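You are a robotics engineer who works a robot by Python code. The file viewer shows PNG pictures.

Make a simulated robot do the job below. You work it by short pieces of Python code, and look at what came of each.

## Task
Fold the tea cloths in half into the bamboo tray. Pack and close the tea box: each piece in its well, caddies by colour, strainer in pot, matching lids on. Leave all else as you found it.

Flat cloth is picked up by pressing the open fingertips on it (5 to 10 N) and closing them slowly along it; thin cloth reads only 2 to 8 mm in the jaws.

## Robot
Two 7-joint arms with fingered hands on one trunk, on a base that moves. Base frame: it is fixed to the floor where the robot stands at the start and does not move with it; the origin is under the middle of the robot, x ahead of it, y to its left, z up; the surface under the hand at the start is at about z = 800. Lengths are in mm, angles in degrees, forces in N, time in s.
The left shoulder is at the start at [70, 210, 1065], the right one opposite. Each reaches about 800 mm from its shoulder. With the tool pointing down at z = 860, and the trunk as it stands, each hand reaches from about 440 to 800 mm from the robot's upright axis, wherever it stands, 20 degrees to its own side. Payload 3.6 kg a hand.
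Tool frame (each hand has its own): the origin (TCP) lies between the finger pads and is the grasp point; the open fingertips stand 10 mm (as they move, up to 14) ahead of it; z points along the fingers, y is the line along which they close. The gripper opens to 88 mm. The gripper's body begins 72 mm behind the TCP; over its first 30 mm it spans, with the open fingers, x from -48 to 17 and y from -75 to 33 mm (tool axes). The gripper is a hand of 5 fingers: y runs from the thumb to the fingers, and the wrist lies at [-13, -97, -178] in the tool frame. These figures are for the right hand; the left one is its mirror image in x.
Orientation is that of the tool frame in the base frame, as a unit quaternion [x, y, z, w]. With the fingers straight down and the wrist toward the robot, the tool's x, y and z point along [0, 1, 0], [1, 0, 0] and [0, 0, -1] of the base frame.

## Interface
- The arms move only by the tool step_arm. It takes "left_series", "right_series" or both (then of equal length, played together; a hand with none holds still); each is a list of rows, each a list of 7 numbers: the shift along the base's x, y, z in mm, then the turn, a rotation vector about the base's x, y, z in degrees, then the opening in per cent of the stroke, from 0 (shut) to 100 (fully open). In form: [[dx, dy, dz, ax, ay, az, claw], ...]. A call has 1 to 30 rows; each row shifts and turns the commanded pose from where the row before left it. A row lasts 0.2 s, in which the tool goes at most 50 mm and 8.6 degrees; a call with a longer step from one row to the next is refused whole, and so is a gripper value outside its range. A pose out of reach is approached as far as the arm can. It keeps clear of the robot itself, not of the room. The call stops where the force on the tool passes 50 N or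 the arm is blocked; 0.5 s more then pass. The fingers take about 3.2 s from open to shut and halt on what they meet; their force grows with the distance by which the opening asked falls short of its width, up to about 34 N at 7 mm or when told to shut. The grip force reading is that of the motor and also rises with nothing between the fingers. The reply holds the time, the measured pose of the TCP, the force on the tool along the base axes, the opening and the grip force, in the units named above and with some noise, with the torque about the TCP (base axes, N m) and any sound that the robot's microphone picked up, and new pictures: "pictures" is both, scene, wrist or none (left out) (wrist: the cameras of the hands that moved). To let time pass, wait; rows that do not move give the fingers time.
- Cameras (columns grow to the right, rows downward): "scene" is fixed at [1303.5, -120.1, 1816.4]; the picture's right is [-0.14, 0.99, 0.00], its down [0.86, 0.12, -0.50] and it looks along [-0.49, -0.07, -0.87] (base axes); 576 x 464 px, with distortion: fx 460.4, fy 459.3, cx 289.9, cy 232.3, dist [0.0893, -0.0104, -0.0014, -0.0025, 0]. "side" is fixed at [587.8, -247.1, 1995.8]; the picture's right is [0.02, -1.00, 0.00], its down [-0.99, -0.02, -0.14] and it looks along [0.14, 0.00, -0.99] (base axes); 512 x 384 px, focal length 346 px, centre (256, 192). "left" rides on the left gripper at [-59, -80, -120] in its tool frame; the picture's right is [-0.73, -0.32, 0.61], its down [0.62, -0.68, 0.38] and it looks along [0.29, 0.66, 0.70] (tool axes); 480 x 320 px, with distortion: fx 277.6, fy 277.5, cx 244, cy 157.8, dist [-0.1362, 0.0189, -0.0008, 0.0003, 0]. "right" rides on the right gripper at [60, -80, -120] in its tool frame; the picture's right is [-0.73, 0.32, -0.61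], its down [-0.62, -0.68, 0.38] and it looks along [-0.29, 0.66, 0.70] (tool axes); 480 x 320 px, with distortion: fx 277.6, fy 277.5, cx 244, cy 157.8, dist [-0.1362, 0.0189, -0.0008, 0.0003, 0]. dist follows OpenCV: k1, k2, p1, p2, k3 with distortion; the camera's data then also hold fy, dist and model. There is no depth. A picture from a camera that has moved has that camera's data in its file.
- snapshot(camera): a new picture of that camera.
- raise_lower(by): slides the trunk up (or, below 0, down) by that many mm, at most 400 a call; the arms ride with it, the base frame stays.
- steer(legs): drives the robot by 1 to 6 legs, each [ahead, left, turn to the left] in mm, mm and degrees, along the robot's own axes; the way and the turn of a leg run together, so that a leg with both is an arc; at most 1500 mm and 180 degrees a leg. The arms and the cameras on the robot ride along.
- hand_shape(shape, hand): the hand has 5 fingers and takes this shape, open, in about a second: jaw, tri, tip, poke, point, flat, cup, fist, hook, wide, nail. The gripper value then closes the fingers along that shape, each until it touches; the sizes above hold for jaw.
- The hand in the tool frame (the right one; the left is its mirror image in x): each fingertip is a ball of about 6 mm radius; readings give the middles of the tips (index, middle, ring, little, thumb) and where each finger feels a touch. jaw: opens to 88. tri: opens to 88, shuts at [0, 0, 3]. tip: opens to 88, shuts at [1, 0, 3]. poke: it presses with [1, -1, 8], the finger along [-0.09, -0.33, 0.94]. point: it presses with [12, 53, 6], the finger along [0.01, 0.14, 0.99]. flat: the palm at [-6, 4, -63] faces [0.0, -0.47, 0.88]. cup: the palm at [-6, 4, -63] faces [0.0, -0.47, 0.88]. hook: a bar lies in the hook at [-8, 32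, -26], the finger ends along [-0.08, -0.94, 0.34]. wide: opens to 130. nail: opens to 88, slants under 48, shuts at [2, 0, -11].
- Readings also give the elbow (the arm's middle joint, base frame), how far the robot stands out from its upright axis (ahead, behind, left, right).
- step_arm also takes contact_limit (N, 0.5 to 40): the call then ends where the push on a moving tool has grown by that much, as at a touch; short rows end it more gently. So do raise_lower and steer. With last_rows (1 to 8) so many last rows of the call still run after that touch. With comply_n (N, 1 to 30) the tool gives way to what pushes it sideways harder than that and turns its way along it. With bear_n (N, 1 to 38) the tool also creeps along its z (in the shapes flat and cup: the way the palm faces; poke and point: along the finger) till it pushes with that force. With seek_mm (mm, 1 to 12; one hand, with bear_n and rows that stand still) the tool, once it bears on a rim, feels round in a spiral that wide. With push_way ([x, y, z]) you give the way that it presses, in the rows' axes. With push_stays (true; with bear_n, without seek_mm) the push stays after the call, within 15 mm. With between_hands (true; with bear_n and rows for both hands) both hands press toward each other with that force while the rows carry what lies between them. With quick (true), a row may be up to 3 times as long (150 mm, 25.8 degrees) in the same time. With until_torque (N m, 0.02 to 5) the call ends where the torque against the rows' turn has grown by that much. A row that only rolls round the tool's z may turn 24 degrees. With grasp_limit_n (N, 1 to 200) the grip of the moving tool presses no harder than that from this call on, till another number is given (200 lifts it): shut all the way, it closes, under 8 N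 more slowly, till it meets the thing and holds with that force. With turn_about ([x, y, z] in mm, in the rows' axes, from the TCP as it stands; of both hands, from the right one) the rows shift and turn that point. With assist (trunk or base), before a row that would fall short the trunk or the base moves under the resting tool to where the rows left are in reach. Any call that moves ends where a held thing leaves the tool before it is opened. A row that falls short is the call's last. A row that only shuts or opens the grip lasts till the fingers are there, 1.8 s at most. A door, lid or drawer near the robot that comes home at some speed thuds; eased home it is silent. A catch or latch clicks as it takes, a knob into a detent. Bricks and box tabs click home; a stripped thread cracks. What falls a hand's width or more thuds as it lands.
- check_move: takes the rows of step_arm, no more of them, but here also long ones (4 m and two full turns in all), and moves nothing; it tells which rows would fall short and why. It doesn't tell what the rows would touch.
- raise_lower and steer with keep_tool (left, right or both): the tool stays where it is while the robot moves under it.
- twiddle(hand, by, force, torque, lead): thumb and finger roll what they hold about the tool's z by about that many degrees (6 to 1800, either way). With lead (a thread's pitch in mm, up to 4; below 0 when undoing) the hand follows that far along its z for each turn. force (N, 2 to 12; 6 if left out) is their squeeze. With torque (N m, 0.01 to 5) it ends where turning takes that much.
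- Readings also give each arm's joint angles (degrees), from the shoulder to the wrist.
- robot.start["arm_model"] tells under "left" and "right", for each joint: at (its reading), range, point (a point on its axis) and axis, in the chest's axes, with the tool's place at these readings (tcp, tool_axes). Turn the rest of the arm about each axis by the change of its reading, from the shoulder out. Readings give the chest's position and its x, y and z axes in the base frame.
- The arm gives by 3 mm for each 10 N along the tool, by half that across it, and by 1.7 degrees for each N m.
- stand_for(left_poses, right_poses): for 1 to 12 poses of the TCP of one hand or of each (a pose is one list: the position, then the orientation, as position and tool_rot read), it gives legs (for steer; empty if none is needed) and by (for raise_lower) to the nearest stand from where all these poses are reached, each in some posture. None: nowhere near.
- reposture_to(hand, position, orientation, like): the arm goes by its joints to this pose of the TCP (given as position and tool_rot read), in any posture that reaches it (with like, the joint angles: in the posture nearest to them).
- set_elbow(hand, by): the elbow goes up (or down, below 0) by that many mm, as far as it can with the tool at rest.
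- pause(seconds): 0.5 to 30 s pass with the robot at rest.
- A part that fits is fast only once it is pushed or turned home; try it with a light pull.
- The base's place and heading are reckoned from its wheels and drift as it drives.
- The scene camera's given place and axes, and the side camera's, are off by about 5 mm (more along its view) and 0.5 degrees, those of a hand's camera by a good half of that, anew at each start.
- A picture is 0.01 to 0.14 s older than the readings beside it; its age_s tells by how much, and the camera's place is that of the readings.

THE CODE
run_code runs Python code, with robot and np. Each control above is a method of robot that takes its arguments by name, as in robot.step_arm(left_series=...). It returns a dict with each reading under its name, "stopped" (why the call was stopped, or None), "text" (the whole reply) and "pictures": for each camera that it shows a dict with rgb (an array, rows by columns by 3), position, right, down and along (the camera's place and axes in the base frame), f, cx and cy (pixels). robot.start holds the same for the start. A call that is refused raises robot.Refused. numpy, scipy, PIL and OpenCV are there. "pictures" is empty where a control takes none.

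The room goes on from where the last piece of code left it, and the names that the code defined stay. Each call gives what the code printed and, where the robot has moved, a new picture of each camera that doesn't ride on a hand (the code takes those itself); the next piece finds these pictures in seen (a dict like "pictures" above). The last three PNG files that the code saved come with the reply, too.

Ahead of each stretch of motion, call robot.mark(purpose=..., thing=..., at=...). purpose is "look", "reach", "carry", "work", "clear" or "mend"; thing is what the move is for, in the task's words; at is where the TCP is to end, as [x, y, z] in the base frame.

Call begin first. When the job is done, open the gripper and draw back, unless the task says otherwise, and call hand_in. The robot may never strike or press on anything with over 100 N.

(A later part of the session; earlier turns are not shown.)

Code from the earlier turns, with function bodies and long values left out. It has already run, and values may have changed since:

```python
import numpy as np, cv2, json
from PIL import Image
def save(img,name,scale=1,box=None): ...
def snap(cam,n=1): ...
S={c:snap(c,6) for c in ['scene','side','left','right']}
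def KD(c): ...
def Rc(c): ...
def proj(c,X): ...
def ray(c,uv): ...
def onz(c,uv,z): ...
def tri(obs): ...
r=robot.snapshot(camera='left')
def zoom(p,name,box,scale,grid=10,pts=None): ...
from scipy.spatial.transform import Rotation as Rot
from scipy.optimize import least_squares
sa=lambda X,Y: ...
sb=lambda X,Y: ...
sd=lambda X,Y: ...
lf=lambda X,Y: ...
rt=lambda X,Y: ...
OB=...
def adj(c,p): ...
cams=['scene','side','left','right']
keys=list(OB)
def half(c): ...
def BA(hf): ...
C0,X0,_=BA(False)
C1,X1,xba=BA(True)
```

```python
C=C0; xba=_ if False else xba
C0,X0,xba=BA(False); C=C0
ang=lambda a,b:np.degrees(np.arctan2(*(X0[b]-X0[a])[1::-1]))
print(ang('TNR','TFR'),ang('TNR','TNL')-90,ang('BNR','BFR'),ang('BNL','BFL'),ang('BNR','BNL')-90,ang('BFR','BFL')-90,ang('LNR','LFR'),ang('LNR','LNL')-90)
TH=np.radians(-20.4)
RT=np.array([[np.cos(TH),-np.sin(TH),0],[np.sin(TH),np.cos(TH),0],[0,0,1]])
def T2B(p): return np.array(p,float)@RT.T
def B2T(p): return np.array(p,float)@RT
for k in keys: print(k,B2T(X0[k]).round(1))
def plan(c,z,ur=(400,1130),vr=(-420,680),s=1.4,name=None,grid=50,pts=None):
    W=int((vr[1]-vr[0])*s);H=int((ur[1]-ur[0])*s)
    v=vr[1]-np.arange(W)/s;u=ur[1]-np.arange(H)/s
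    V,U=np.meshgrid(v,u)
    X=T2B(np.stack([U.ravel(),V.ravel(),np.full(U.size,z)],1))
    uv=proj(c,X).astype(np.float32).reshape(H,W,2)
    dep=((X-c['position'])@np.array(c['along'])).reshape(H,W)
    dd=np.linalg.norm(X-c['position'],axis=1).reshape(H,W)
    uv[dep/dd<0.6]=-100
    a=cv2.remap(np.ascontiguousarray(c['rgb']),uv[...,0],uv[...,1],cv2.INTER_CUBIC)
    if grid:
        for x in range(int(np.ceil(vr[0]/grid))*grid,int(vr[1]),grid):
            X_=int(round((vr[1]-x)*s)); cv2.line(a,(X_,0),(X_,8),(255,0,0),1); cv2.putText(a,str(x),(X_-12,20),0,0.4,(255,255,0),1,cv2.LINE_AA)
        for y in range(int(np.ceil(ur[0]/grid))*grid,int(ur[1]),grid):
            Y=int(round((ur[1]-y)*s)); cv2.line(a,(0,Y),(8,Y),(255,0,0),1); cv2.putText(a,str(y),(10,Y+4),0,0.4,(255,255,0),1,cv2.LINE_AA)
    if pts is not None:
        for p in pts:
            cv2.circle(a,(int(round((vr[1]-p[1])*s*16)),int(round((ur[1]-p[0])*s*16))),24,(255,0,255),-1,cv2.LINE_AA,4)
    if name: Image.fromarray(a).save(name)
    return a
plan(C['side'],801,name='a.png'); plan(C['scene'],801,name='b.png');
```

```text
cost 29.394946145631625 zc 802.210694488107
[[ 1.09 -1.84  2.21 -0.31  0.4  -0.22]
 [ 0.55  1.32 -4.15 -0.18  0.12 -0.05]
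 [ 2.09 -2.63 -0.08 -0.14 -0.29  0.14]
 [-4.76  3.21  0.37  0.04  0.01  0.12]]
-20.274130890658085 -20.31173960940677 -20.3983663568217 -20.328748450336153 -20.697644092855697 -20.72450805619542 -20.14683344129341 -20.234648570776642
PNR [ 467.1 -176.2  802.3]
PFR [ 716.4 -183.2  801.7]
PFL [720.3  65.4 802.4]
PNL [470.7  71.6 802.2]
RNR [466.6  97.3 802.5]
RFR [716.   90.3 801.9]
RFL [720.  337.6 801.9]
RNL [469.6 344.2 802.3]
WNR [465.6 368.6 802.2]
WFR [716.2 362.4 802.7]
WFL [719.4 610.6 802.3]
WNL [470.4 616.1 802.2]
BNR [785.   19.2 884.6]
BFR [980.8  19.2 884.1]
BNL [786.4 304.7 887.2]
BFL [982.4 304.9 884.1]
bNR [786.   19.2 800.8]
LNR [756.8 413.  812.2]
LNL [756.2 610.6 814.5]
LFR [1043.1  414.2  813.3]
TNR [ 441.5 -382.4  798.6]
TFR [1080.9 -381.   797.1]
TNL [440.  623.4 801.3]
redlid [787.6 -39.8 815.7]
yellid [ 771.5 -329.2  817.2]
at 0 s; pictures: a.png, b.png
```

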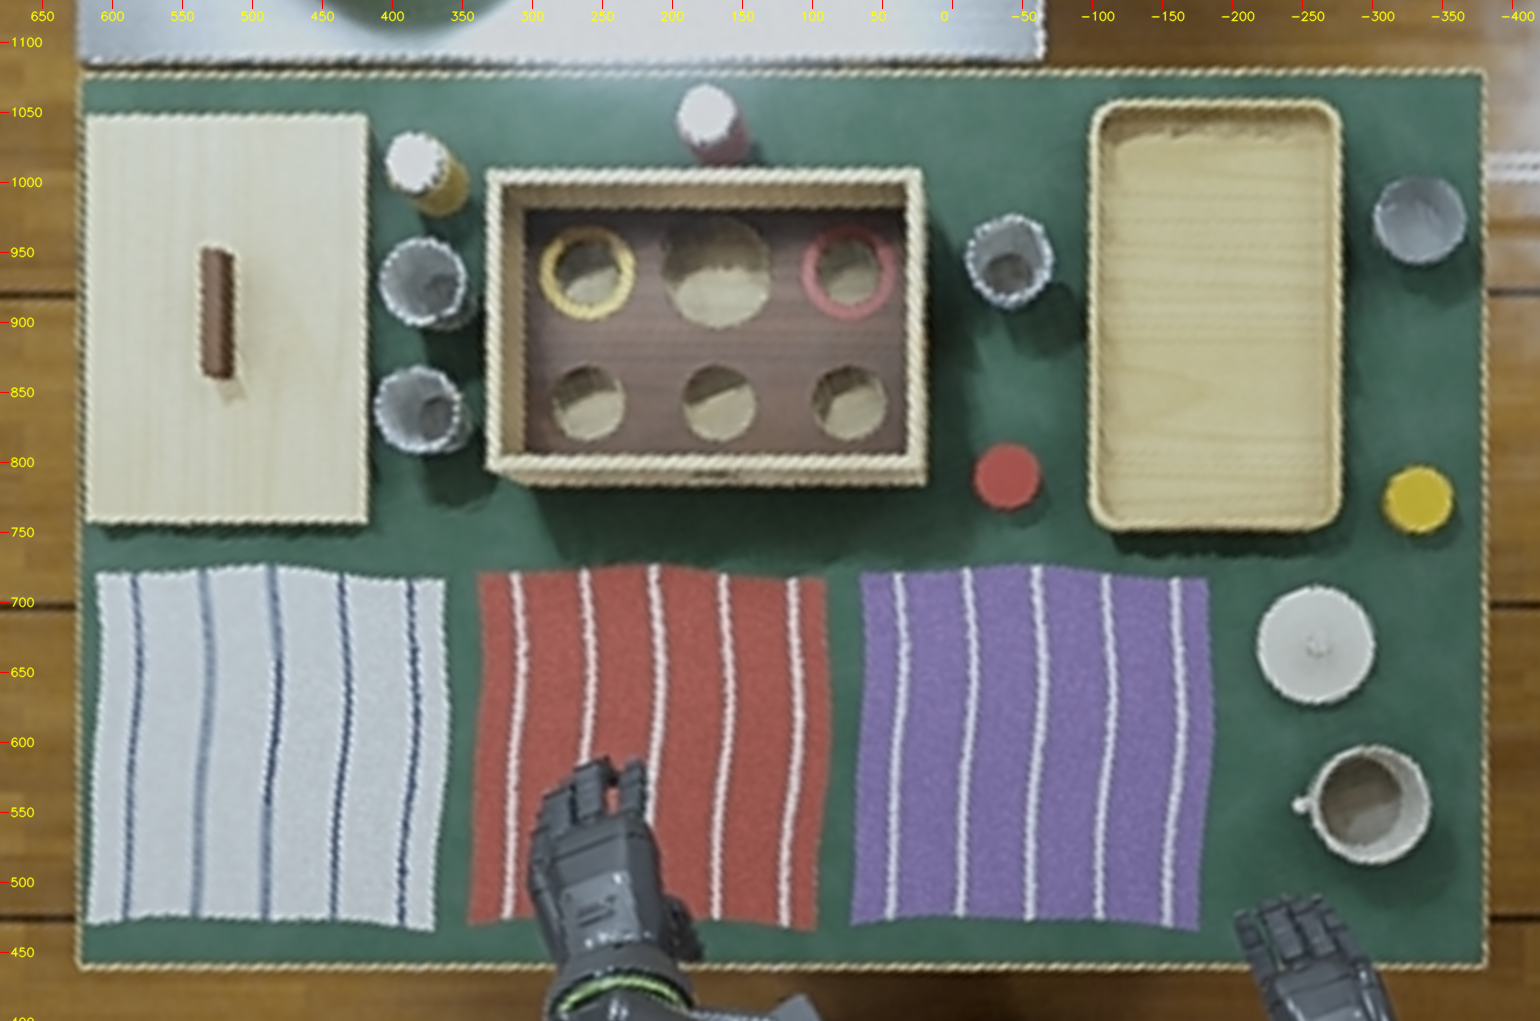

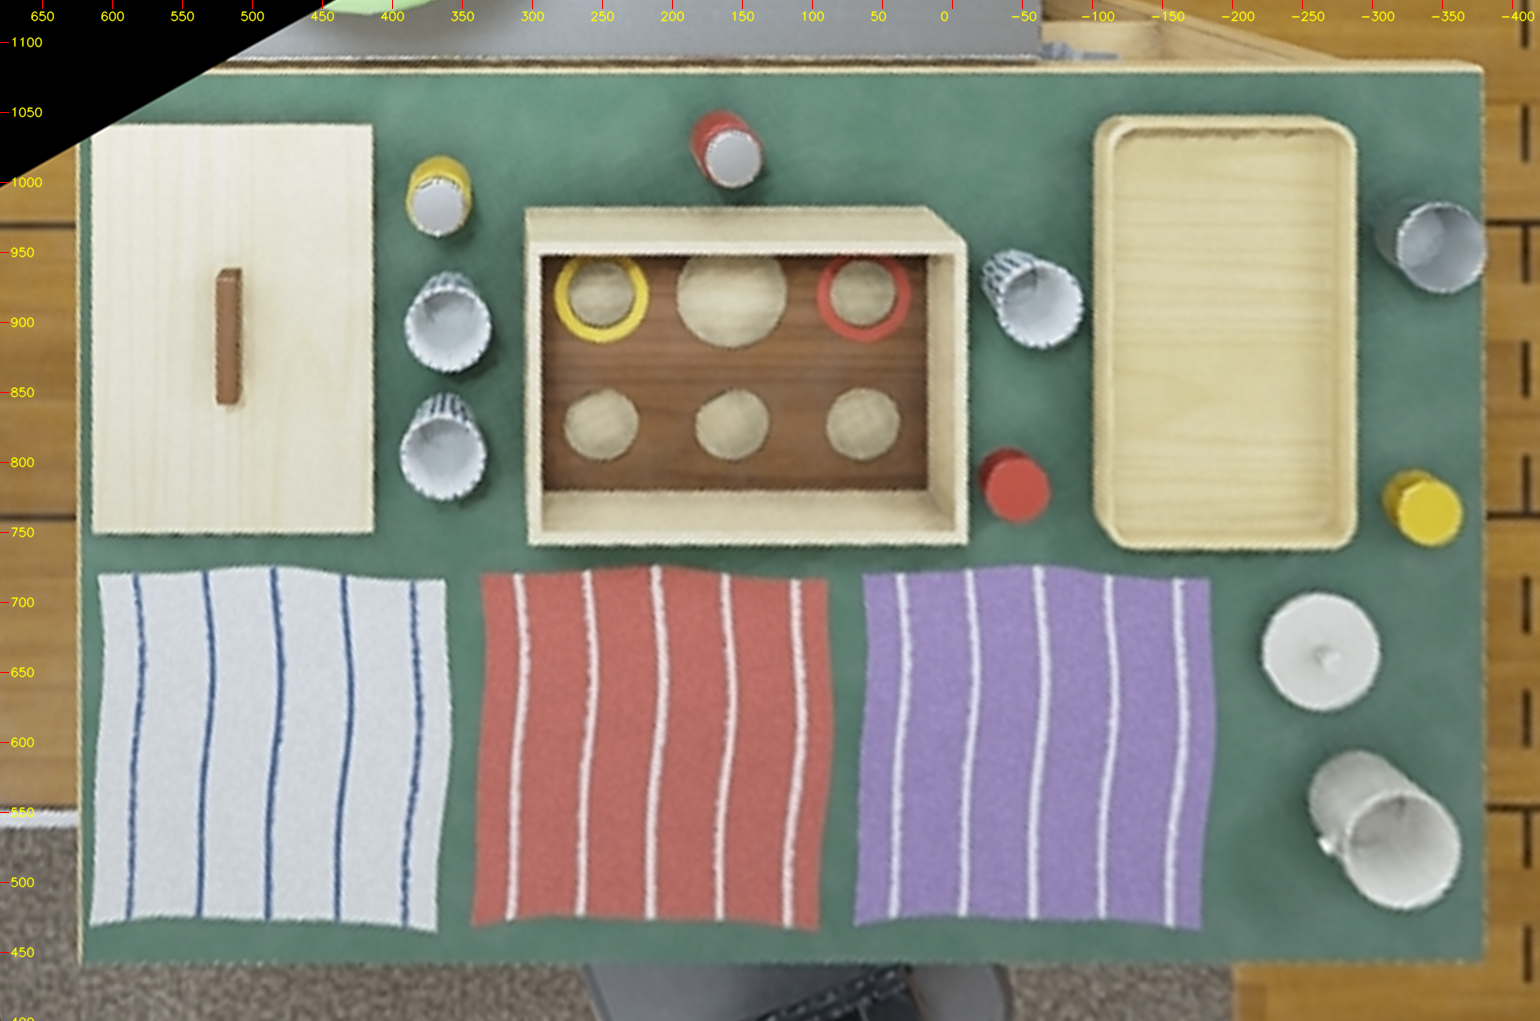

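```python
pv=lambda X,Y:np.array([1130-Y/1.4,680-X/1.4,801])
def tri2(sideXY,sceneXY):
    a=proj(C['side'],T2B(pv(*sideXY)))[0]; b=proj(C['scene'],T2B(pv(*sceneXY)))[0]
    X,e=tri([(C['side'],a),(C['scene'],b)]); return B2T(X).round(1),e
for n,a,b in [('pot',(1370,805),(1401,850)),('potlid',(1316,645),(1321,651)),('knob',(1320,646),(1329,659)),('strainer',(1420,219),(1442,247)),
 ('cup1',(1010,262),(1040,305)),('cup2',(420,409),(443,456)),('cup3',(423,282),(448,328)),('ycad',(415,162),(438,207)),('rcad',(706,114),(732,159)),
 ('wNL',(588,403),(601,424)),('wNM',(719,403),(732,424)),('wNR',(850,402),(863,424)),('wY',(587,272),(601,294)),('wR',(849,271),(863,294)),('wP',(717,272),(732,294)),
 ('handle',(218,313),(229,342)),('tray',(1215,316),(1232,337)),('spout',(1301,805),(1329,845))]:
    print(n,*tri2(a,b))
AM=robot.start['arm_model']
def fk(h,q,allp=False):
    m=AM[h]; R=np.eye(3);t=np.zeros(3);pts=[];axs=[]
    for i in range(7):
        a=np.array(m['axis'][i]);a=a/np.linalg.norm(a);p=np.array(m['point'][i])
        pts.append(R@p+t);axs.append(R@a)
        Ri=Rot.from_rotvec(a*np.radians(q[i]-m['at'][i])).as_matrix()
        t=R@(p-Ri@p)+t;R=R@Ri
    P=R@np.array(m['tcp'])+t;Rt=R@np.array(m['tool_axes']).T
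    return (P,Rt,np.array(pts),np.array(axs)) if allp else (P,Rt)
for h in('left','right'):
    P,Rt,pts,axs=fk(h,AM[h]['at'],True)
    print(h,np.linalg.norm(pts[3]-pts[1]),np.linalg.norm(pts[5]-pts[3]),Rt.T@(pts[5]-P))
    q=np.array(AM[h]['at']);q[3]=2;P,Rt,pts,axs=fk(h,q,True);print(np.linalg.norm(pts[5]-pts[1]))
    q[3]=20;P,Rt,pts,axs=fk(h,q,True);print(np.linalg.norm(pts[5]-pts[1]))
zoom(S['scene'],'a.png',(250,290,410,410),8,20)
zoom(S['left'],'b.png',(215,0,480,180),6,20)
zoom(S['scene'],'c.png',(290,80,440,200),7,20)
```

```text
pot [ 558.8 -287.8  850.6] [array([ 0.2, -0.1]), array([0.3, 0. ])]
potlid [ 669.3 -258.8  808.4] [array([ 0.1, -0. ]), array([0.1, 0. ])]
knob [ 668.3 -260.   816.2] [array([ 0.1, -0. ]), array([0.1, 0. ])]
strainer [ 964.1 -325.7  835.9] [array([ 0.2, -0.1]), array([0.2, 0.1])]
cup1 [929.9 -41.4 853.2] [array([ 0.2, -0.1]), array([0.4, 0. ])]
cup2 [828.7 362.1 854.5] [array([-0.1, -0. ]), array([-0.1,  0. ])]
cup3 [915.4 359.2 855.4] [array([ 0.1, -0. ]), array([0.1, 0. ])]
ycad [997.2 365.5 854.5] [array([-0.1, -0. ]), array([-0.1,  0. ])]
rcad [1029.8  166.7  855.1] [array([-0.1,  0. ]), array([-0.1,  0. ])]
wNL [838.  253.4 826.7] [array([ 0.1, -0. ]), array([0.2, 0. ])]
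wNM [838.  162.  826.4] [array([ 0.1, -0. ]), array([0.1, 0. ])]
wNR [838.4  70.7 827. ] [array([ 0., -0.]), array([0., 0.])]
wY [929.1 253.6 828.5] [array([ 0.2, -0. ]), array([0.2, 0. ])]
wR [929.5  71.2 828.9] [array([ 0., -0.]), array([0., 0.])]
wP [929.1 162.8 828.8] [array([ 0.2, -0. ]), array([0.3, 0. ])]
handle [898.6 509.9 834.2] [array([-0.3, -0. ]), array([-0.5,  0. ])]
tray [ 898.8 -184.9  827.7] [array([ 0.3, -0.1]), array([0.4, 0. ])]
spout [ 558.6 -241.6  845.8] [array([ 0.3, -0.1]), array([0.3, 0. ])]
left 308.1534358075535 292.6691135053373 [  12.62827  -96.9565  -177.8154 ]
598.9295599318177
599.0132512507736
right 308.2156874657745 292.7465969059248 [ -12.55313  -96.82608 -177.79826]
599.0650689012839
599.1562592568863
at 0 s; pictures: a.png, b.png, c.png
```

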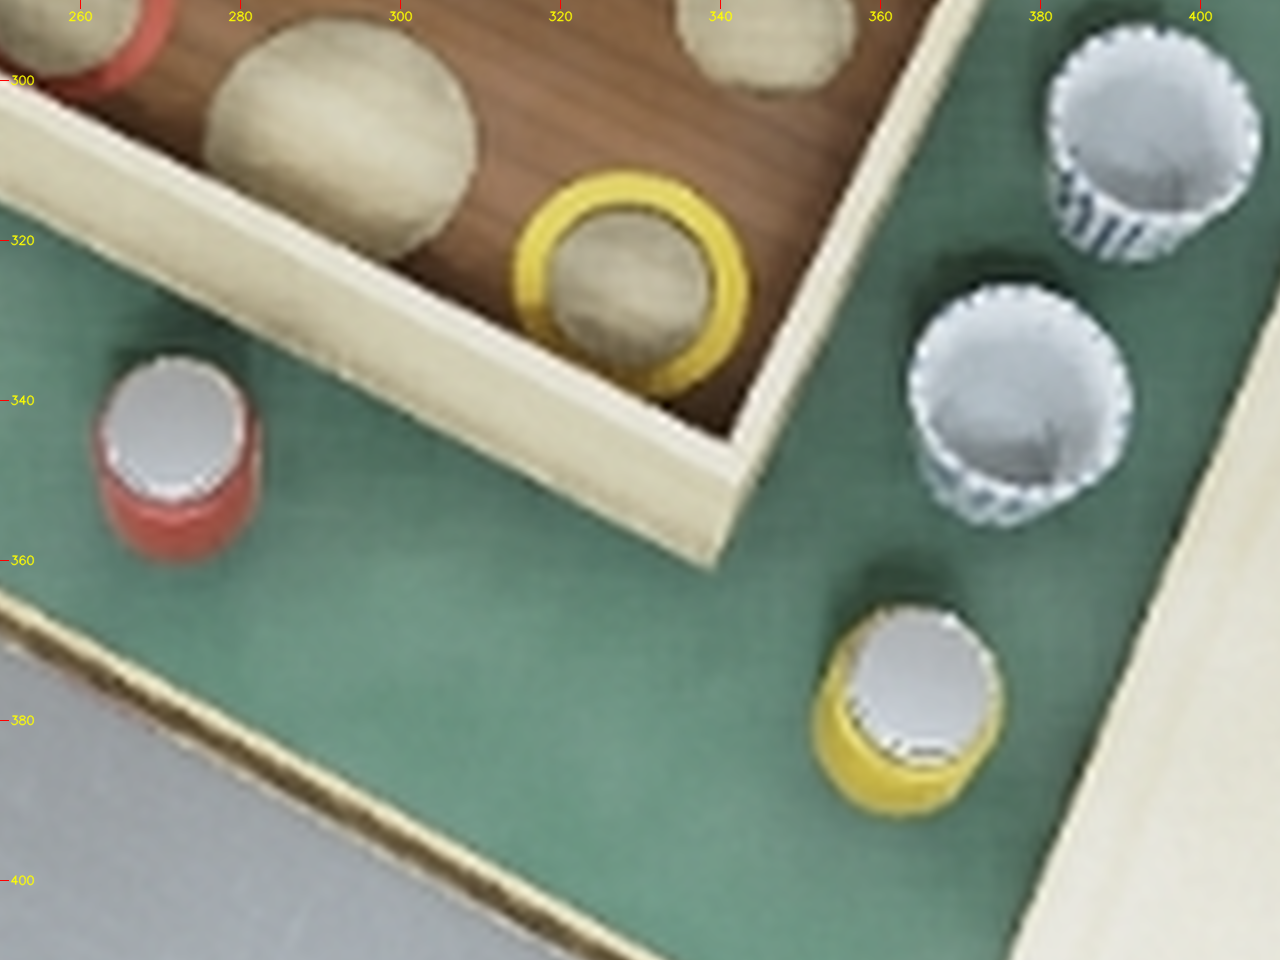

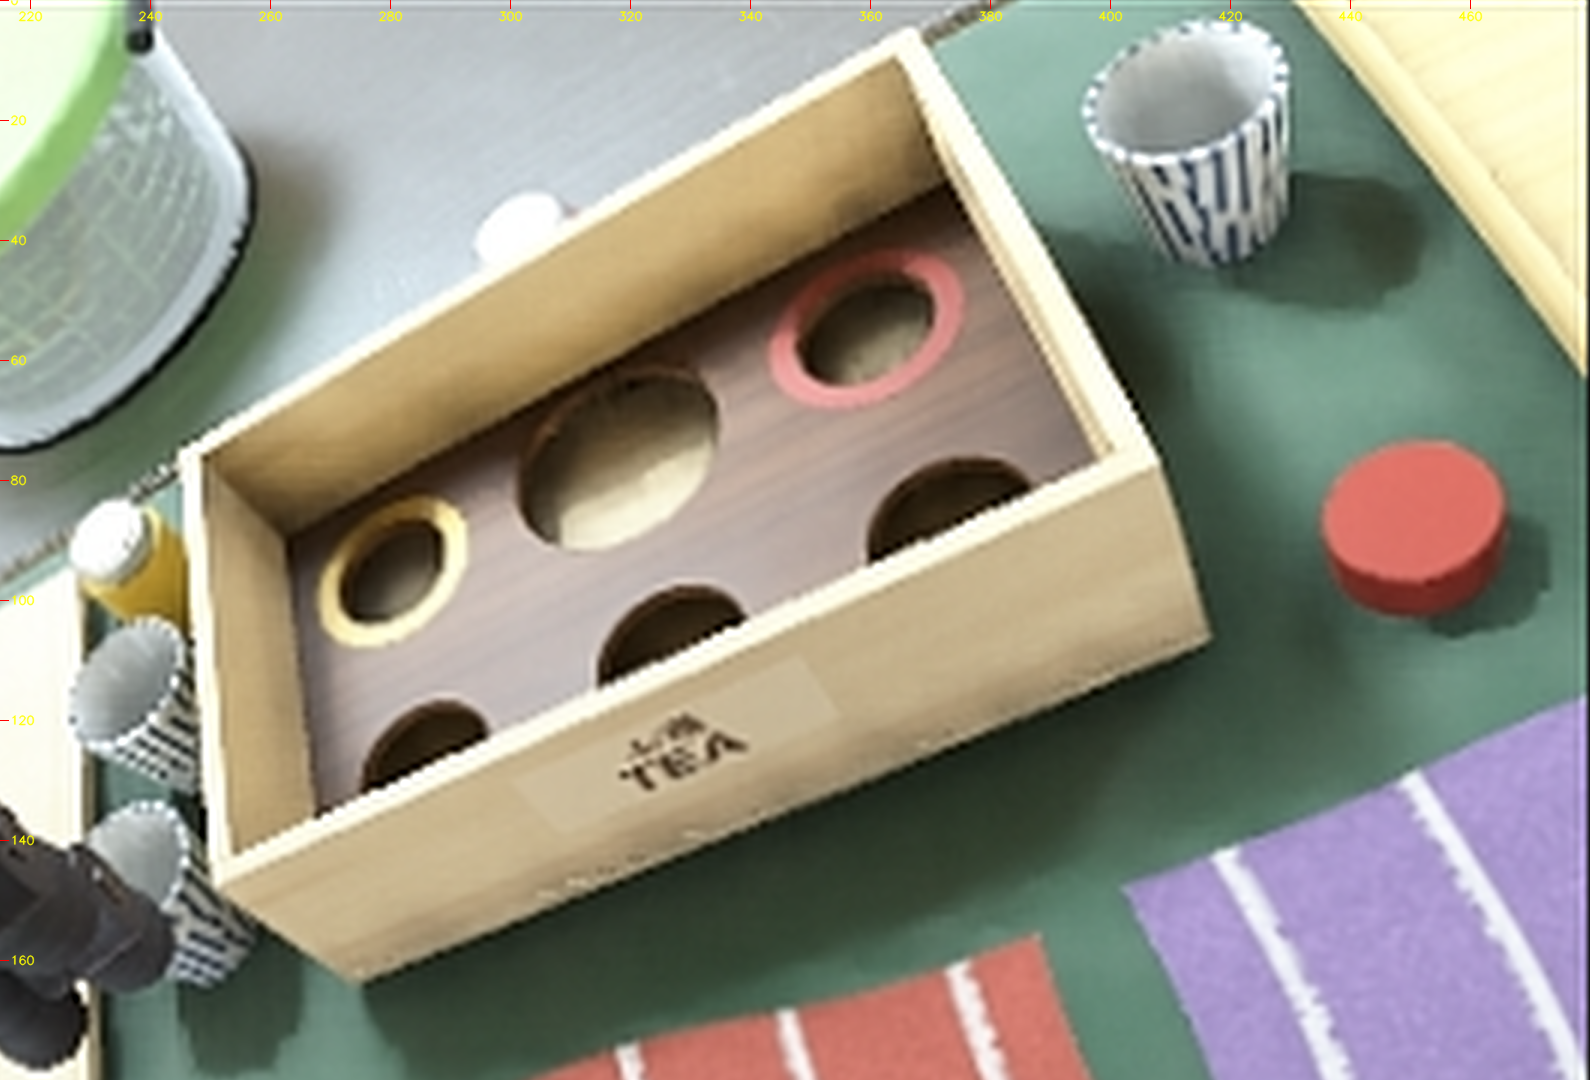

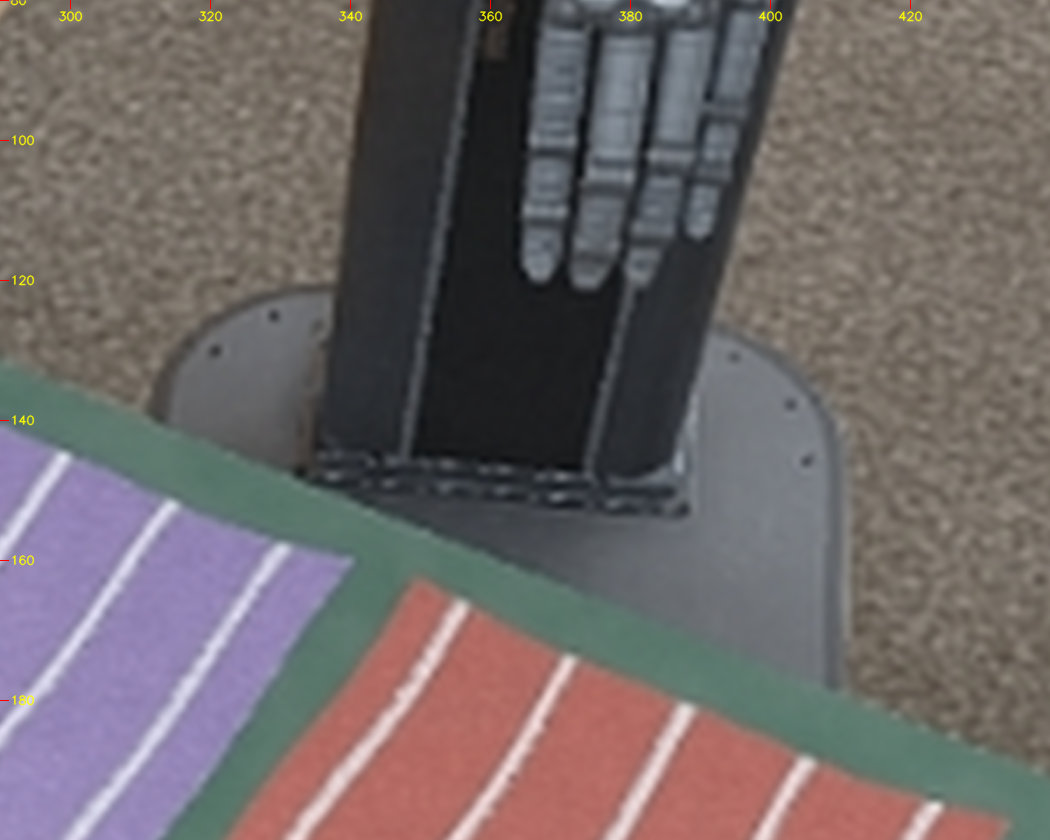

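```python
print('cabinet',B2T(onz(C['scene'],[(298,72),(158,22),(343,8)],0)).round())
print('sofa',B2T(onz(C['scene'],[(470,58),(575,90)],0)).round())
for zz in (100,200,300):
    print(zz,'base front/side',onz(C['side'],[(50+640/4,60+1004/4),(50+797/4,60+1110/4),(50+433/4,60+1110/4),(50+765/4,60+1025/4)],zz).round())
    print(zz,'scene',onz(C['scene'],[(412,170),(330,121),(312,138)],zz).round())
a=plan(C['scene'],0,ur=(-1500,1700),vr=(-2000,1500),s=0.3,grid=200,name='a.png')
a=plan(C['side'],0,ur=(-700,2200),vr=(-2000,1500),s=0.3,grid=200,name='b.png')
save(S['scene']['rgb'],'c.png',2.5)
```

```text
cabinet [[ -616.  -624.     0.]
 [ -590. -1564.     0.]
 [-1244.  -638.     0.]]
sofa [[-1162.   195.     0.]
 [-1156.   761.     0.]]
100 base front/side [[ 220.  -16.  100.]
 [  90. -226.  100.]
 [  82.  249.  100.]
 [ 196. -181.  100.]]
100 scene [[ -97.  253.  100.]
 [-354. -154.  100.]
 [-232. -230.  100.]]
200 base front/side [[ 239.  -28.  200.]
 [ 117. -227.  200.]
 [ 109.  223.  200.]
 [ 217. -185.  200.]]
200 scene [[ -15.  231.  200.]
 [-258. -152.  200.]
 [-143. -224.  200.]]
300 base front/side [[ 259.  -40.  300.]
 [ 143. -228.  300.]
 [ 135.  196.  300.]
 [ 237. -188.  300.]]
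300 scene [[  66.  209.  300.]
 [-161. -150.  300.]
 [ -53. -218.  300.]]
at 0 s; pictures: a.png, b.png, c.png
```

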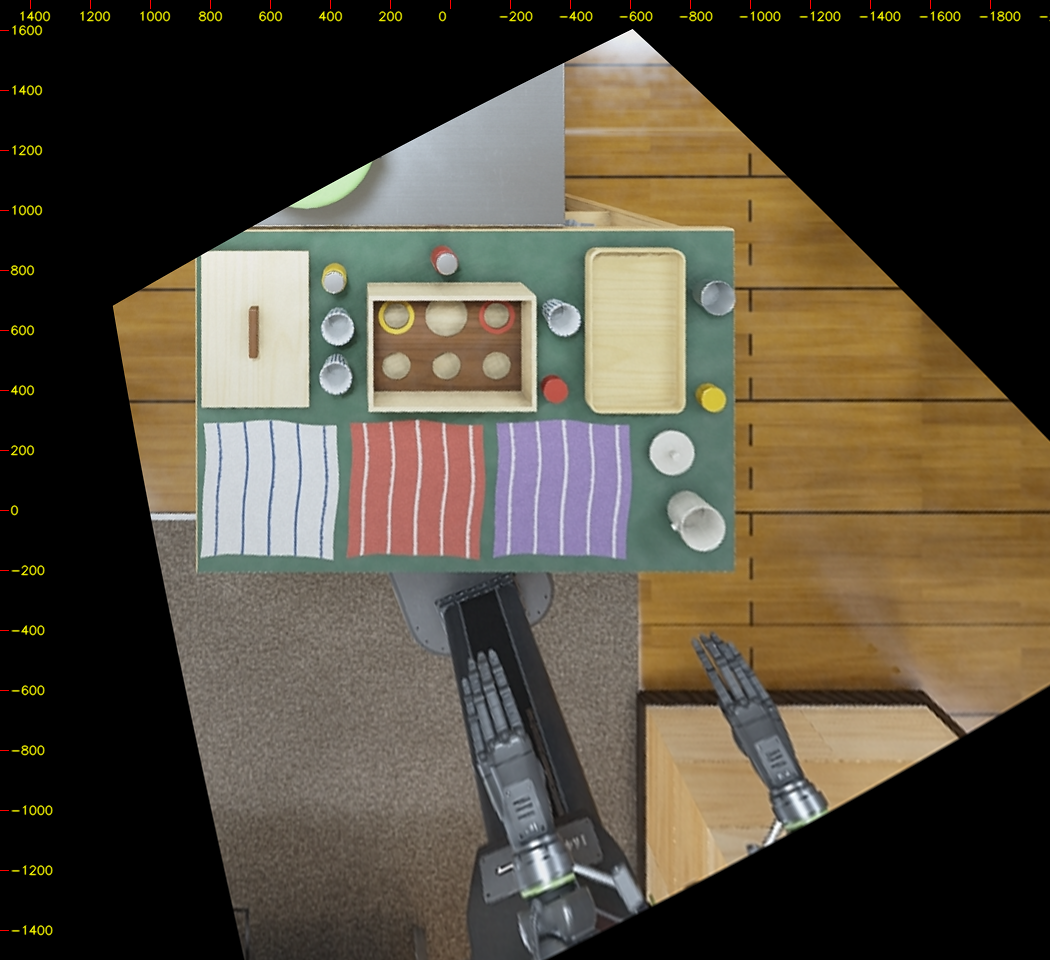

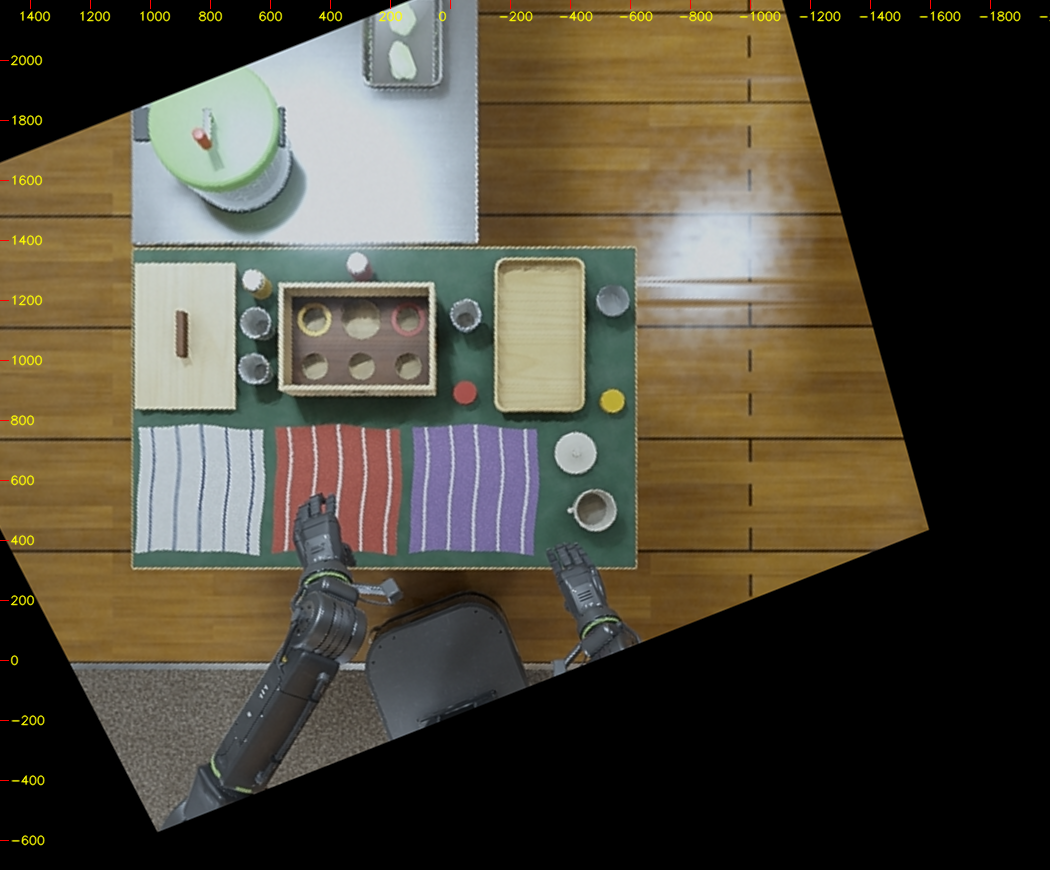

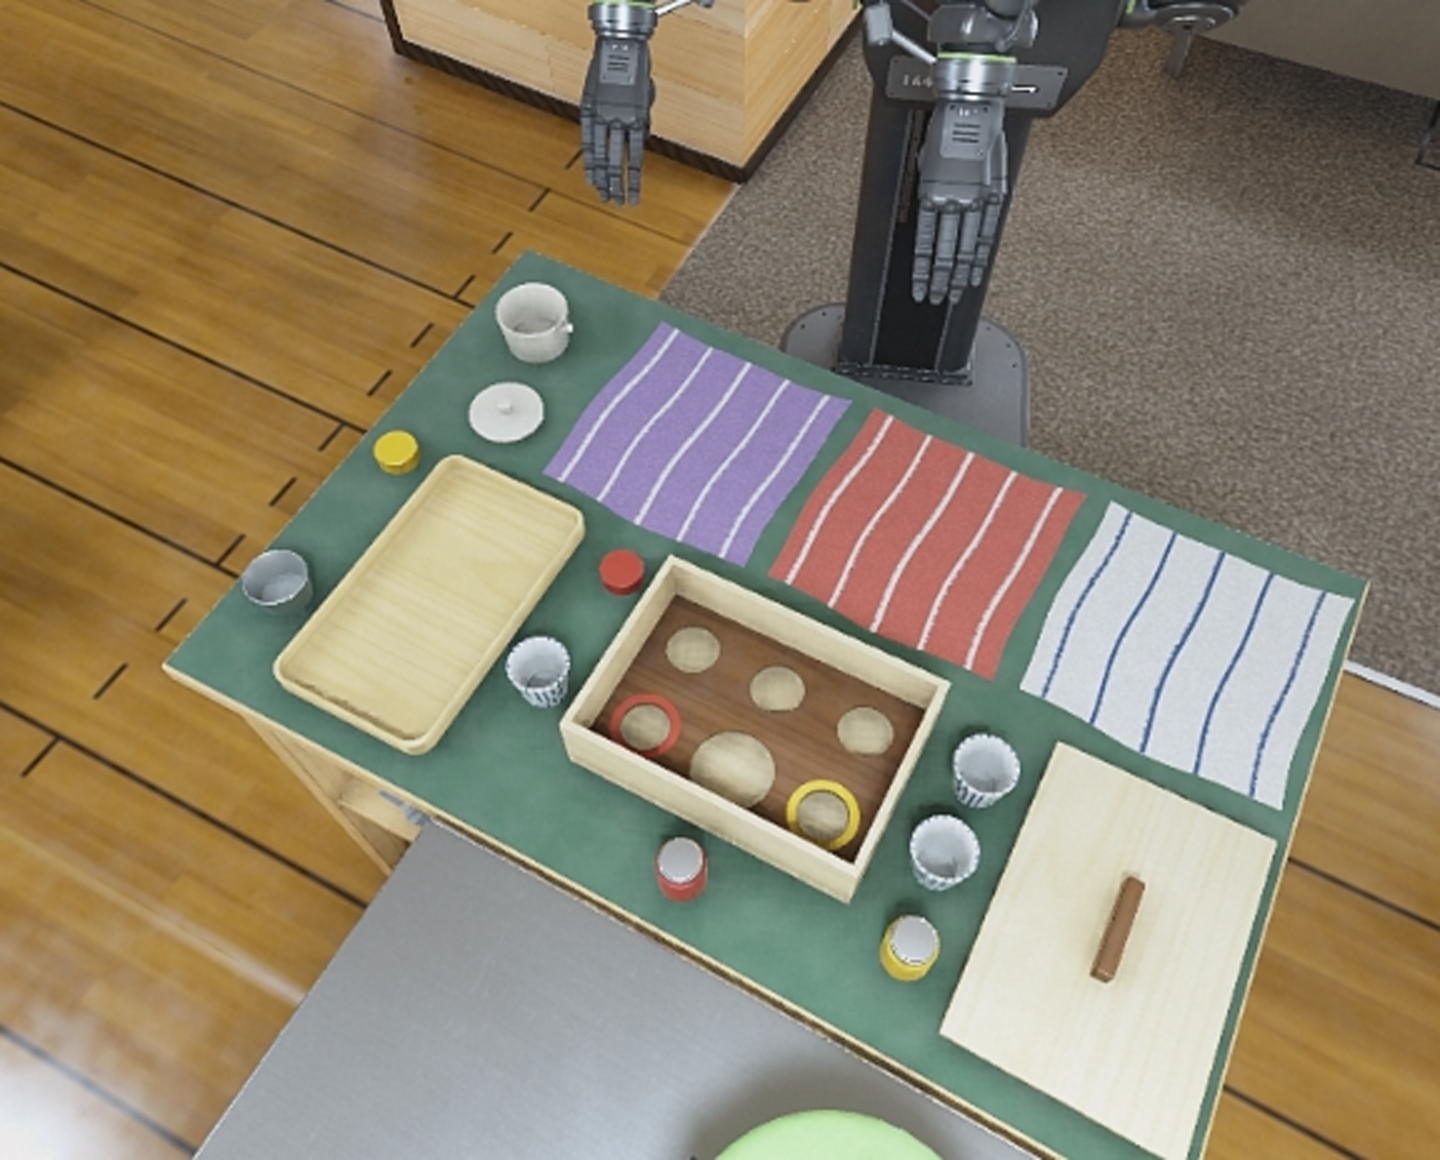

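```python
from scipy.spatial.transform import Slerp
from scipy.interpolate import PchipInterpolator, CubicSpline
R0=np.array([[0,1,0],[1,0,0],[0,0,-1.]]).T
def Rz(a): return Rot.from_euler('z',a,degrees=True).as_matrix()
def Ry(a): return Rot.from_euler('y',a,degrees=True).as_matrix()
def Rx(a): return Rot.from_euler('x',a,degrees=True).as_matrix()
def ori(yaw=0,pitch=0,roll=0):
    # table frame; pitch>0: fingers lean forward (away from wrist); roll>0: fingers lean to the left
    return Rz(yaw)@Ry(-pitch)@Rx(roll)@R0
# table frame -> odometry frame
G={'R':RT.copy(),'t':np.zeros(3)}
def t2o(p): return np.array(p,float)@G['R'].T+G['t']
def o2t(p): return (np.array(p,float)-G['t'])@G['R']
ST={'r':robot.start}; CL={'left':100.,'right':100.}; LOG=[]
def pose(h,r=None):
    r=r or ST['r']
    return o2t(r[h+'_position']),G['R'].T@Rot.from_quat(r[h+'_tool_rot']).as_matrix()
def ypr(R):
    e=Rot.from_matrix(R@R0.T).as_euler('ZYX',degrees=True); return np.array([e[0],-e[1],e[2]])
def basepose(r=None):
    r=r or ST['r']; x,y,hd=r['robot x, y, heading']; p=o2t([x,y,0])
    return np.array([p[0],p[1],hd-np.degrees(np.arctan2(G['R'][1,0],G['R'][0,0]))])
def rep(r,hs=('left','right')):
    ST['r']=r; LOG.append({k:v for k,v in r.items() if k!='pictures'})
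    print('t',r['clock'],'stopped',r['stopped'],'base',basepose().round(1),'chest z',r['chest position'][2])
    for h in hs:
        p,R=pose(h)
        print(' ',h,p.round(1),'ypr',ypr(R).round(1),'F',(np.array(r[h+'_contact_force'])@G['R']).round(1),'M',r[h+'_torque'],'w',r[h+'_gripper_width'],'gf',r[h+'_gripper_force'],'q',np.round(r[h+'_joint angles']))
    known=set(robot.start.keys())
    for k,v in r.items():
        if k not in known: print('  *',k,v)
    for l in r['text'].split('\n'):
        if l.split(':')[0] not in r: print('  >',l)
    return r
def dense(p0,R0_,c0,wps,blend=0.35,N=400):
    # wps: list of (pos,R,claw); corner-rounded polyline; returns functions of s in 0..len(wps)
    P=[np.array(p0,float)];Rs=[R0_];Cs=[c0]
    for p,R,c in wps:
        P.append(P[-1] if p is None else np.array(p,float));Rs.append(Rs[-1] if R is None else R);Cs.append(Cs[-1] if c is None else c)
    n=len(wps); s=np.linspace(0,n,N*n+1)
    P=np.array(P); pp=np.stack([np.interp(s,np.arange(n+1),P[:,i]) for i in range(3)],1)
    for k in range(1,n):
        la=np.linalg.norm(P[k]-P[k-1]);lb=np.linalg.norm(P[k+1]-P[k])
        if la<1 or lb<1 or blend<=0: continue
        d=min(blend*la,blend*lb,60); a=d/la;b=d/lb
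        A=P[k]+(P[k-1]-P[k])*a;B=P[k]+(P[k+1]-P[k])*b
        m=(s>=k-a)&(s<=k+b); t=np.where(s[m]<k,0.5*(s[m]-(k-a))/a,0.5+0.5*(s[m]-k)/b)[:,None]
        pp[m]=(1-t)**2*A+2*t*(1-t)*P[k]+t*t*B
    rr=Slerp(np.arange(n+1),Rot.from_matrix(np.array(Rs)))(s)
    return pp,rr,np.interp(s,np.arange(n+1),Cs)
def torows(pp,rr,cc):
    rows=[]
    for i in range(1,len(pp)):
        d=G['R']@(pp[i]-pp[i-1]); w=G['R']@np.degrees((rr[i]*rr[i-1].inv()).as_rotvec())
        rows.append([float(x) for x in d]+[float(x) for x in w]+[float(np.clip(cc[i],0,100))])
    return rows
def mkrows(W,v=35,w=7,cv=6,blend=0.35,ease=True,start=None):
    D={}
    for h,wps in W.items():
        p,R=pose(h) if start is None else start[h]
        D[h]=dense(p,R,CL[h],wps,blend)
    cost=np.max([np.max([np.linalg.norm(np.diff(pp,axis=0),axis=1)/v,np.degrees((rr[1:]*rr[:-1].inv()).magnitude())/w,np.abs(np.diff(cc))/cv],0) for pp,rr,cc in D.values()],0)
    cum=np.r_[0,np.cumsum(cost+1e-9)]; L=cum[-1]
    if ease and L>2.5:
        n=int(np.ceil(L+2)); wt=np.ones(n); wt[0]=wt[-1]=0.33; wt[1]=wt[-2]=0.67
    else:
        n=max(1,int(np.ceil(L))); wt=np.ones(n)
    tt=np.r_[0,np.cumsum(wt)]/wt.sum()*L
    idx=np.clip(np.searchsorted(cum,tt),0,len(cum)-1); idx[0]=0; idx[-1]=len(cum)-1
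    return {h:torows(pp[idx],rr[idx],cc[idx]) for h,(pp,rr,cc) in D.items()}
def chk(W,**k):
    rows=mkrows(W,**k); n=len(next(iter(rows.values())))
    r=robot.check_move(**{h+'_series':x[:30] for h,x in rows.items()}); print(n,'rows:',r['text']); return r
def run(rows,**kw):
    n=len(next(iter(rows.values())))
    for i in range(0,n,30):
        r=robot.step_arm(**{h+'_series':x[i:i+30] for h,x in rows.items()},**kw)
        for h,x in rows.items(): CL[h]=x[i:i+30][-1][6]
        if r['stopped']: break
    return rep(r,list(rows))
def go(W,v=35,w=7,cv=6,blend=0.35,ease=True,**kw):
    return run(mkrows(W,v,w,cv,blend,ease),**kw)
def mark(p,t,at): robot.mark(purpose=p,thing=t,at=[float(x) for x in t2o(at)])
print(pose('left'),pose('right'),basepose())
W={'left':[((594,46,900),ori(0),55),((594,46,835),None,None)],'right':[((594,-158,900),ori(0),55),((594,-158,835),None,None)]}
r=chk(W); print(r.keys())
plan(C['left'],801,ur=(440,750),vr=(-100,400),s=3,name='a.png');plan(C['right'],801,ur=(440,750),vr=(-250,150),s=3,name='b.png');
```

```text
(array([ 550.03248412,  144.48794557, 1128.4       ]), array([[-3.48570761e-01,  9.37280703e-01, -1.81874505e-03],
       [ 9.37281401e-01,  3.48572636e-01,  8.32686497e-04],
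       [ 1.41442574e-03, -1.41442574e-03, -9.99997999e-01]])) (array([ 456.13738328, -200.90352803, 1007.5       ]), array([[-0.3485669 ,  0.93727684, -0.00363748],
       [ 0.93727963,  0.3485744 ,  0.00166537],
       [ 0.00282884, -0.00282884, -0.999992  ]])) [-3.75997137 -1.07824639 20.5       ]
12 rows: every row is in reach
left fingertips at the last pose, as now bent (base frame): [[616.0, -185.0, 834.0], [622.0, -172.0, 833.0], [627.0, -159.0, 836.0], [629.0, -146.0, 852.0], [525.0, -146.0, 835.0]]
right fingertips at the last pose, as now bent (base frame): [[548.0, -367.0, 834.0], [544.0, -380.0, 833.0], [539.0, -393.0, 836.0], [533.0, -405.0, 852.0], [454.0, -337.0, 835.0]]
dict_keys(['stopped', 'text', 'every row is in reach', 'left fingertips at the last pose, as now bent (base frame)', 'right fingertips at the last pose, as now bent (base frame)', 'pictures'])
at 0 s; pictures: scene, side, a.png, b.png
```

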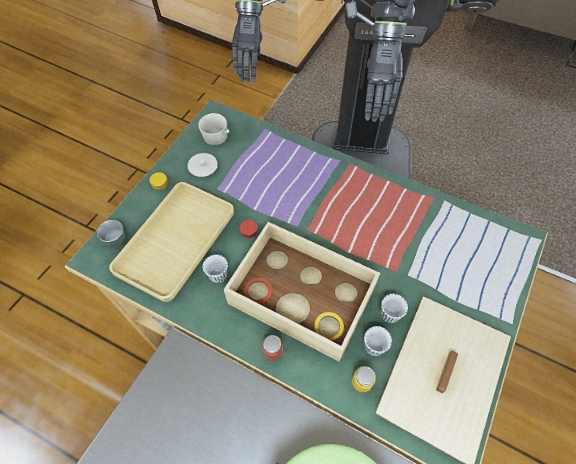

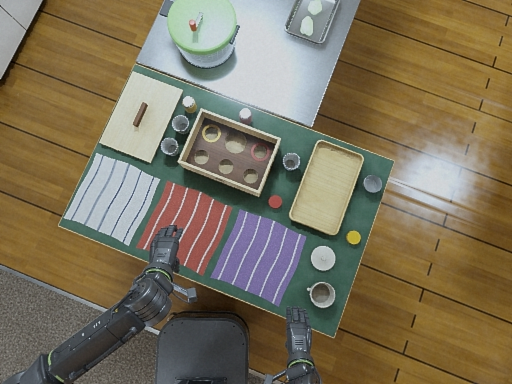

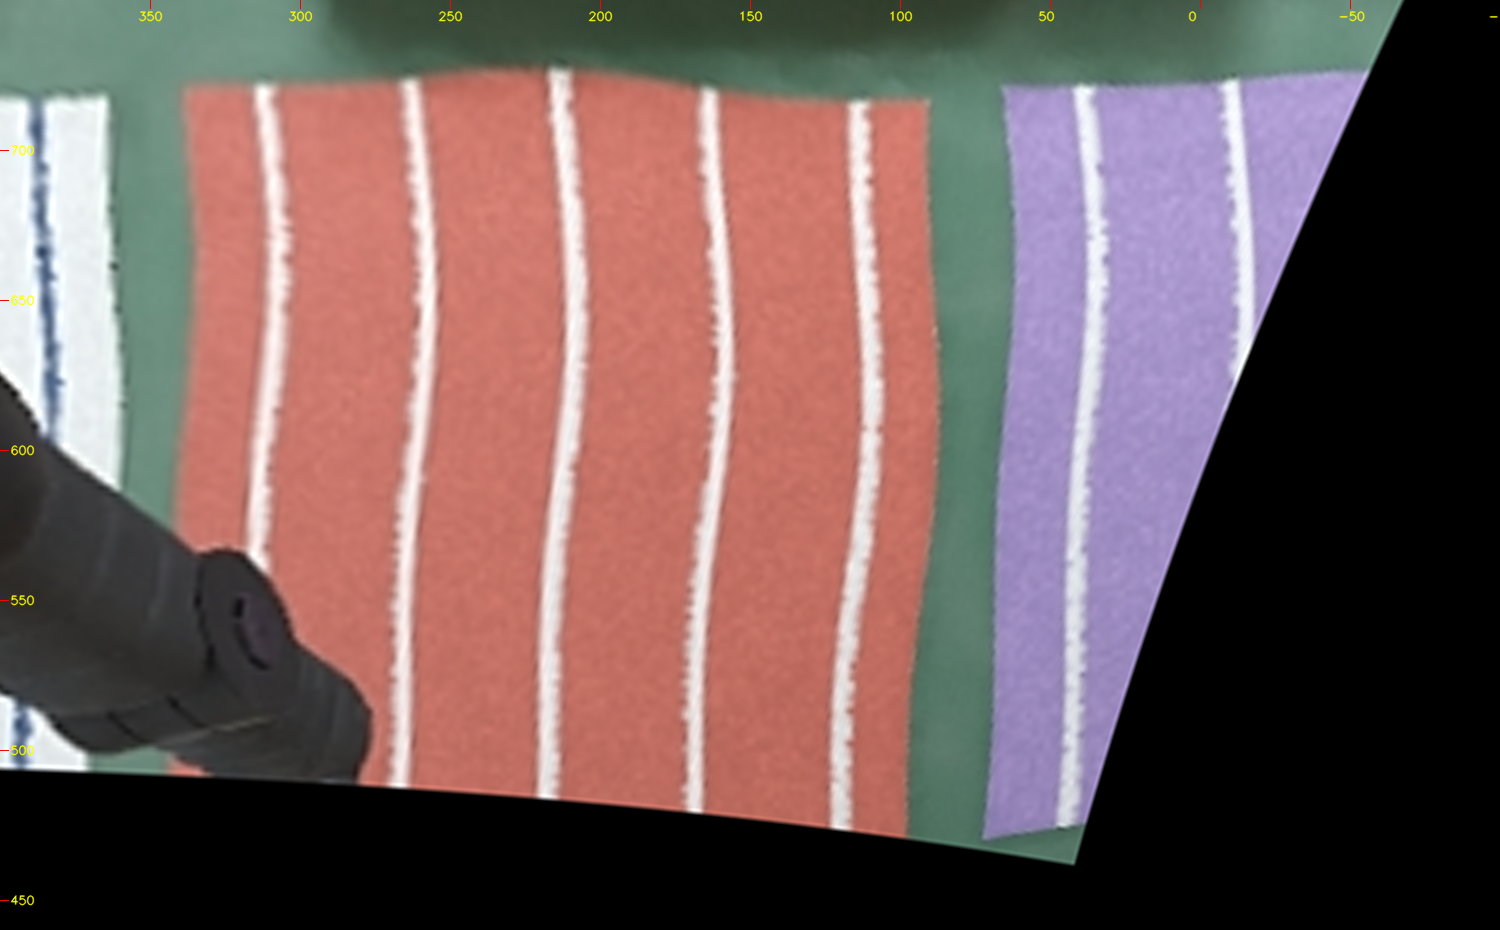

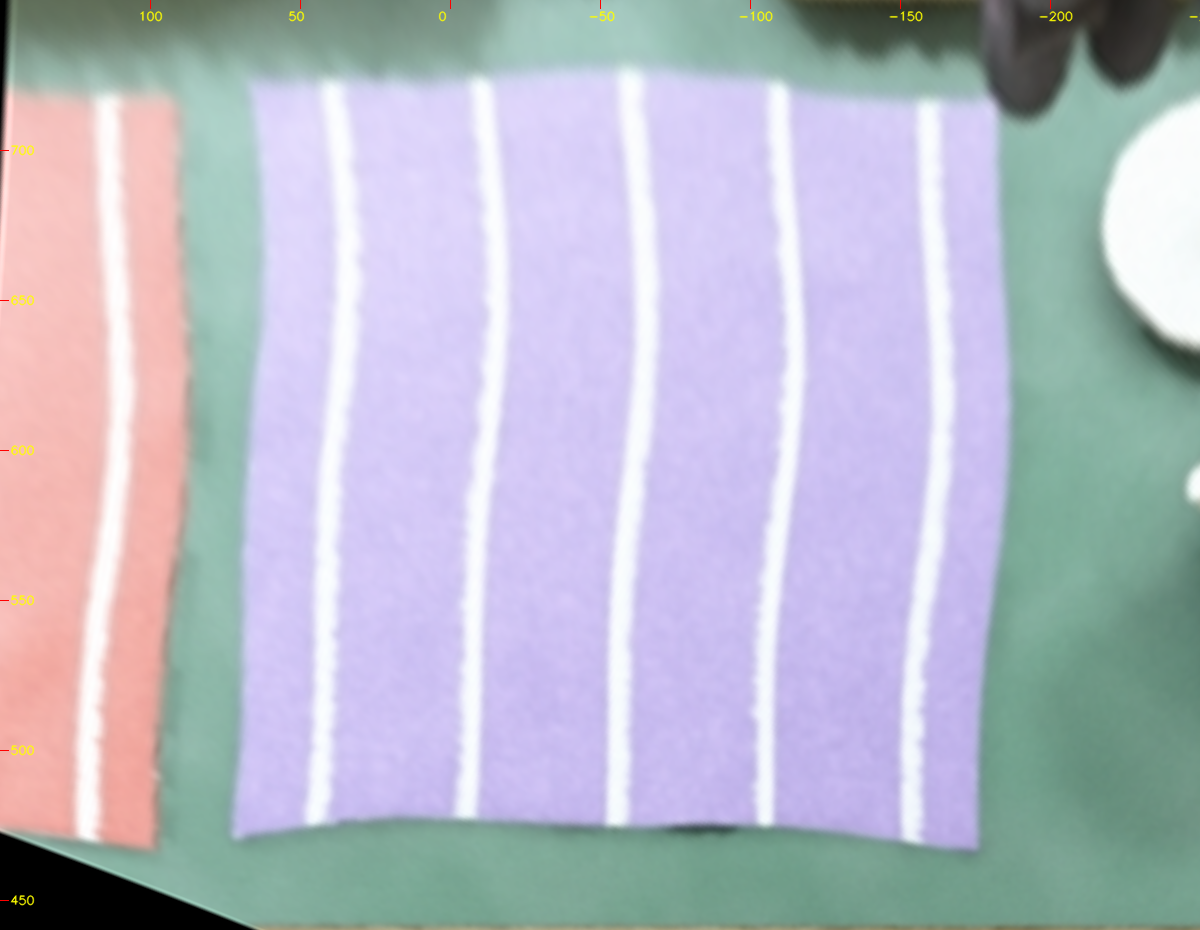

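```python
mark('reach','purple tea cloth',(595,-59,810))
r=go({'left':[((598,41,900),ori(0),55),((598,41,826),None,None)],'right':[((593,-159,900),ori(0),55),((593,-159,826),None,None)]},cv=8)
print(r['left_fingertips'],r['right_fingertips'])
HV=[]
def hv(h,tag,n=3):
    p=snap(h,n); p['tag']=tag; p['hand']=h; p['st']={k:v for k,v in ST['r'].items() if k!='pictures'}; p['G']={k:v.copy() for k,v in G.items()}; HV.append(p); return p
def two(a,b,name='a.png',s=1.7):
    save(np.hstack([a['rgb'],b['rgb']]),name,s)
two(hv('left','pre1'),hv('right','pre1'))
```

```text
t 3.7 stopped None base [-3.8 -1.1 20.5] chest z 1064.5
  left [596.9  41.4 826.9] ypr [-0.1 -0.2  0.1] F [ 0.2 -0.2  0.3] M [0.05, 0.0, 0.04] w 47.3 gf 0.1 q [ 84.  -7. -92.  65.  53. -65.  60.]
  right [ 591.6 -158.3  826.6] ypr [0.3 0.1 0.1] F [0.4 0.5 0. ] M [-0.02, 0.05, -0.01] w 49.5 gf 0.1 q [-40. 125.  13. 118.  51. -43.  97.]
  * left joints allow a turn about the tool's z of [70.0, -40.0]
  * right joints allow a turn about the tool's z of [80.0, -140.0]
[[-5.3, 30.7, 2.4], [9.3, 30.0, 2.7], [23.4, 30.9, 0.2], [35.5, 31.5, -10.6], [0.5, -29.9, 1.7]] [[4.9, 31.3, 4.2], [-8.9, 30.3, 2.2], [-23.2, 30.8, 0.4], [-36.1, 32.3, -10.4], [-0.4, -31.0, 3.3]]
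at 4 s; pictures: scene, side, a.png
```

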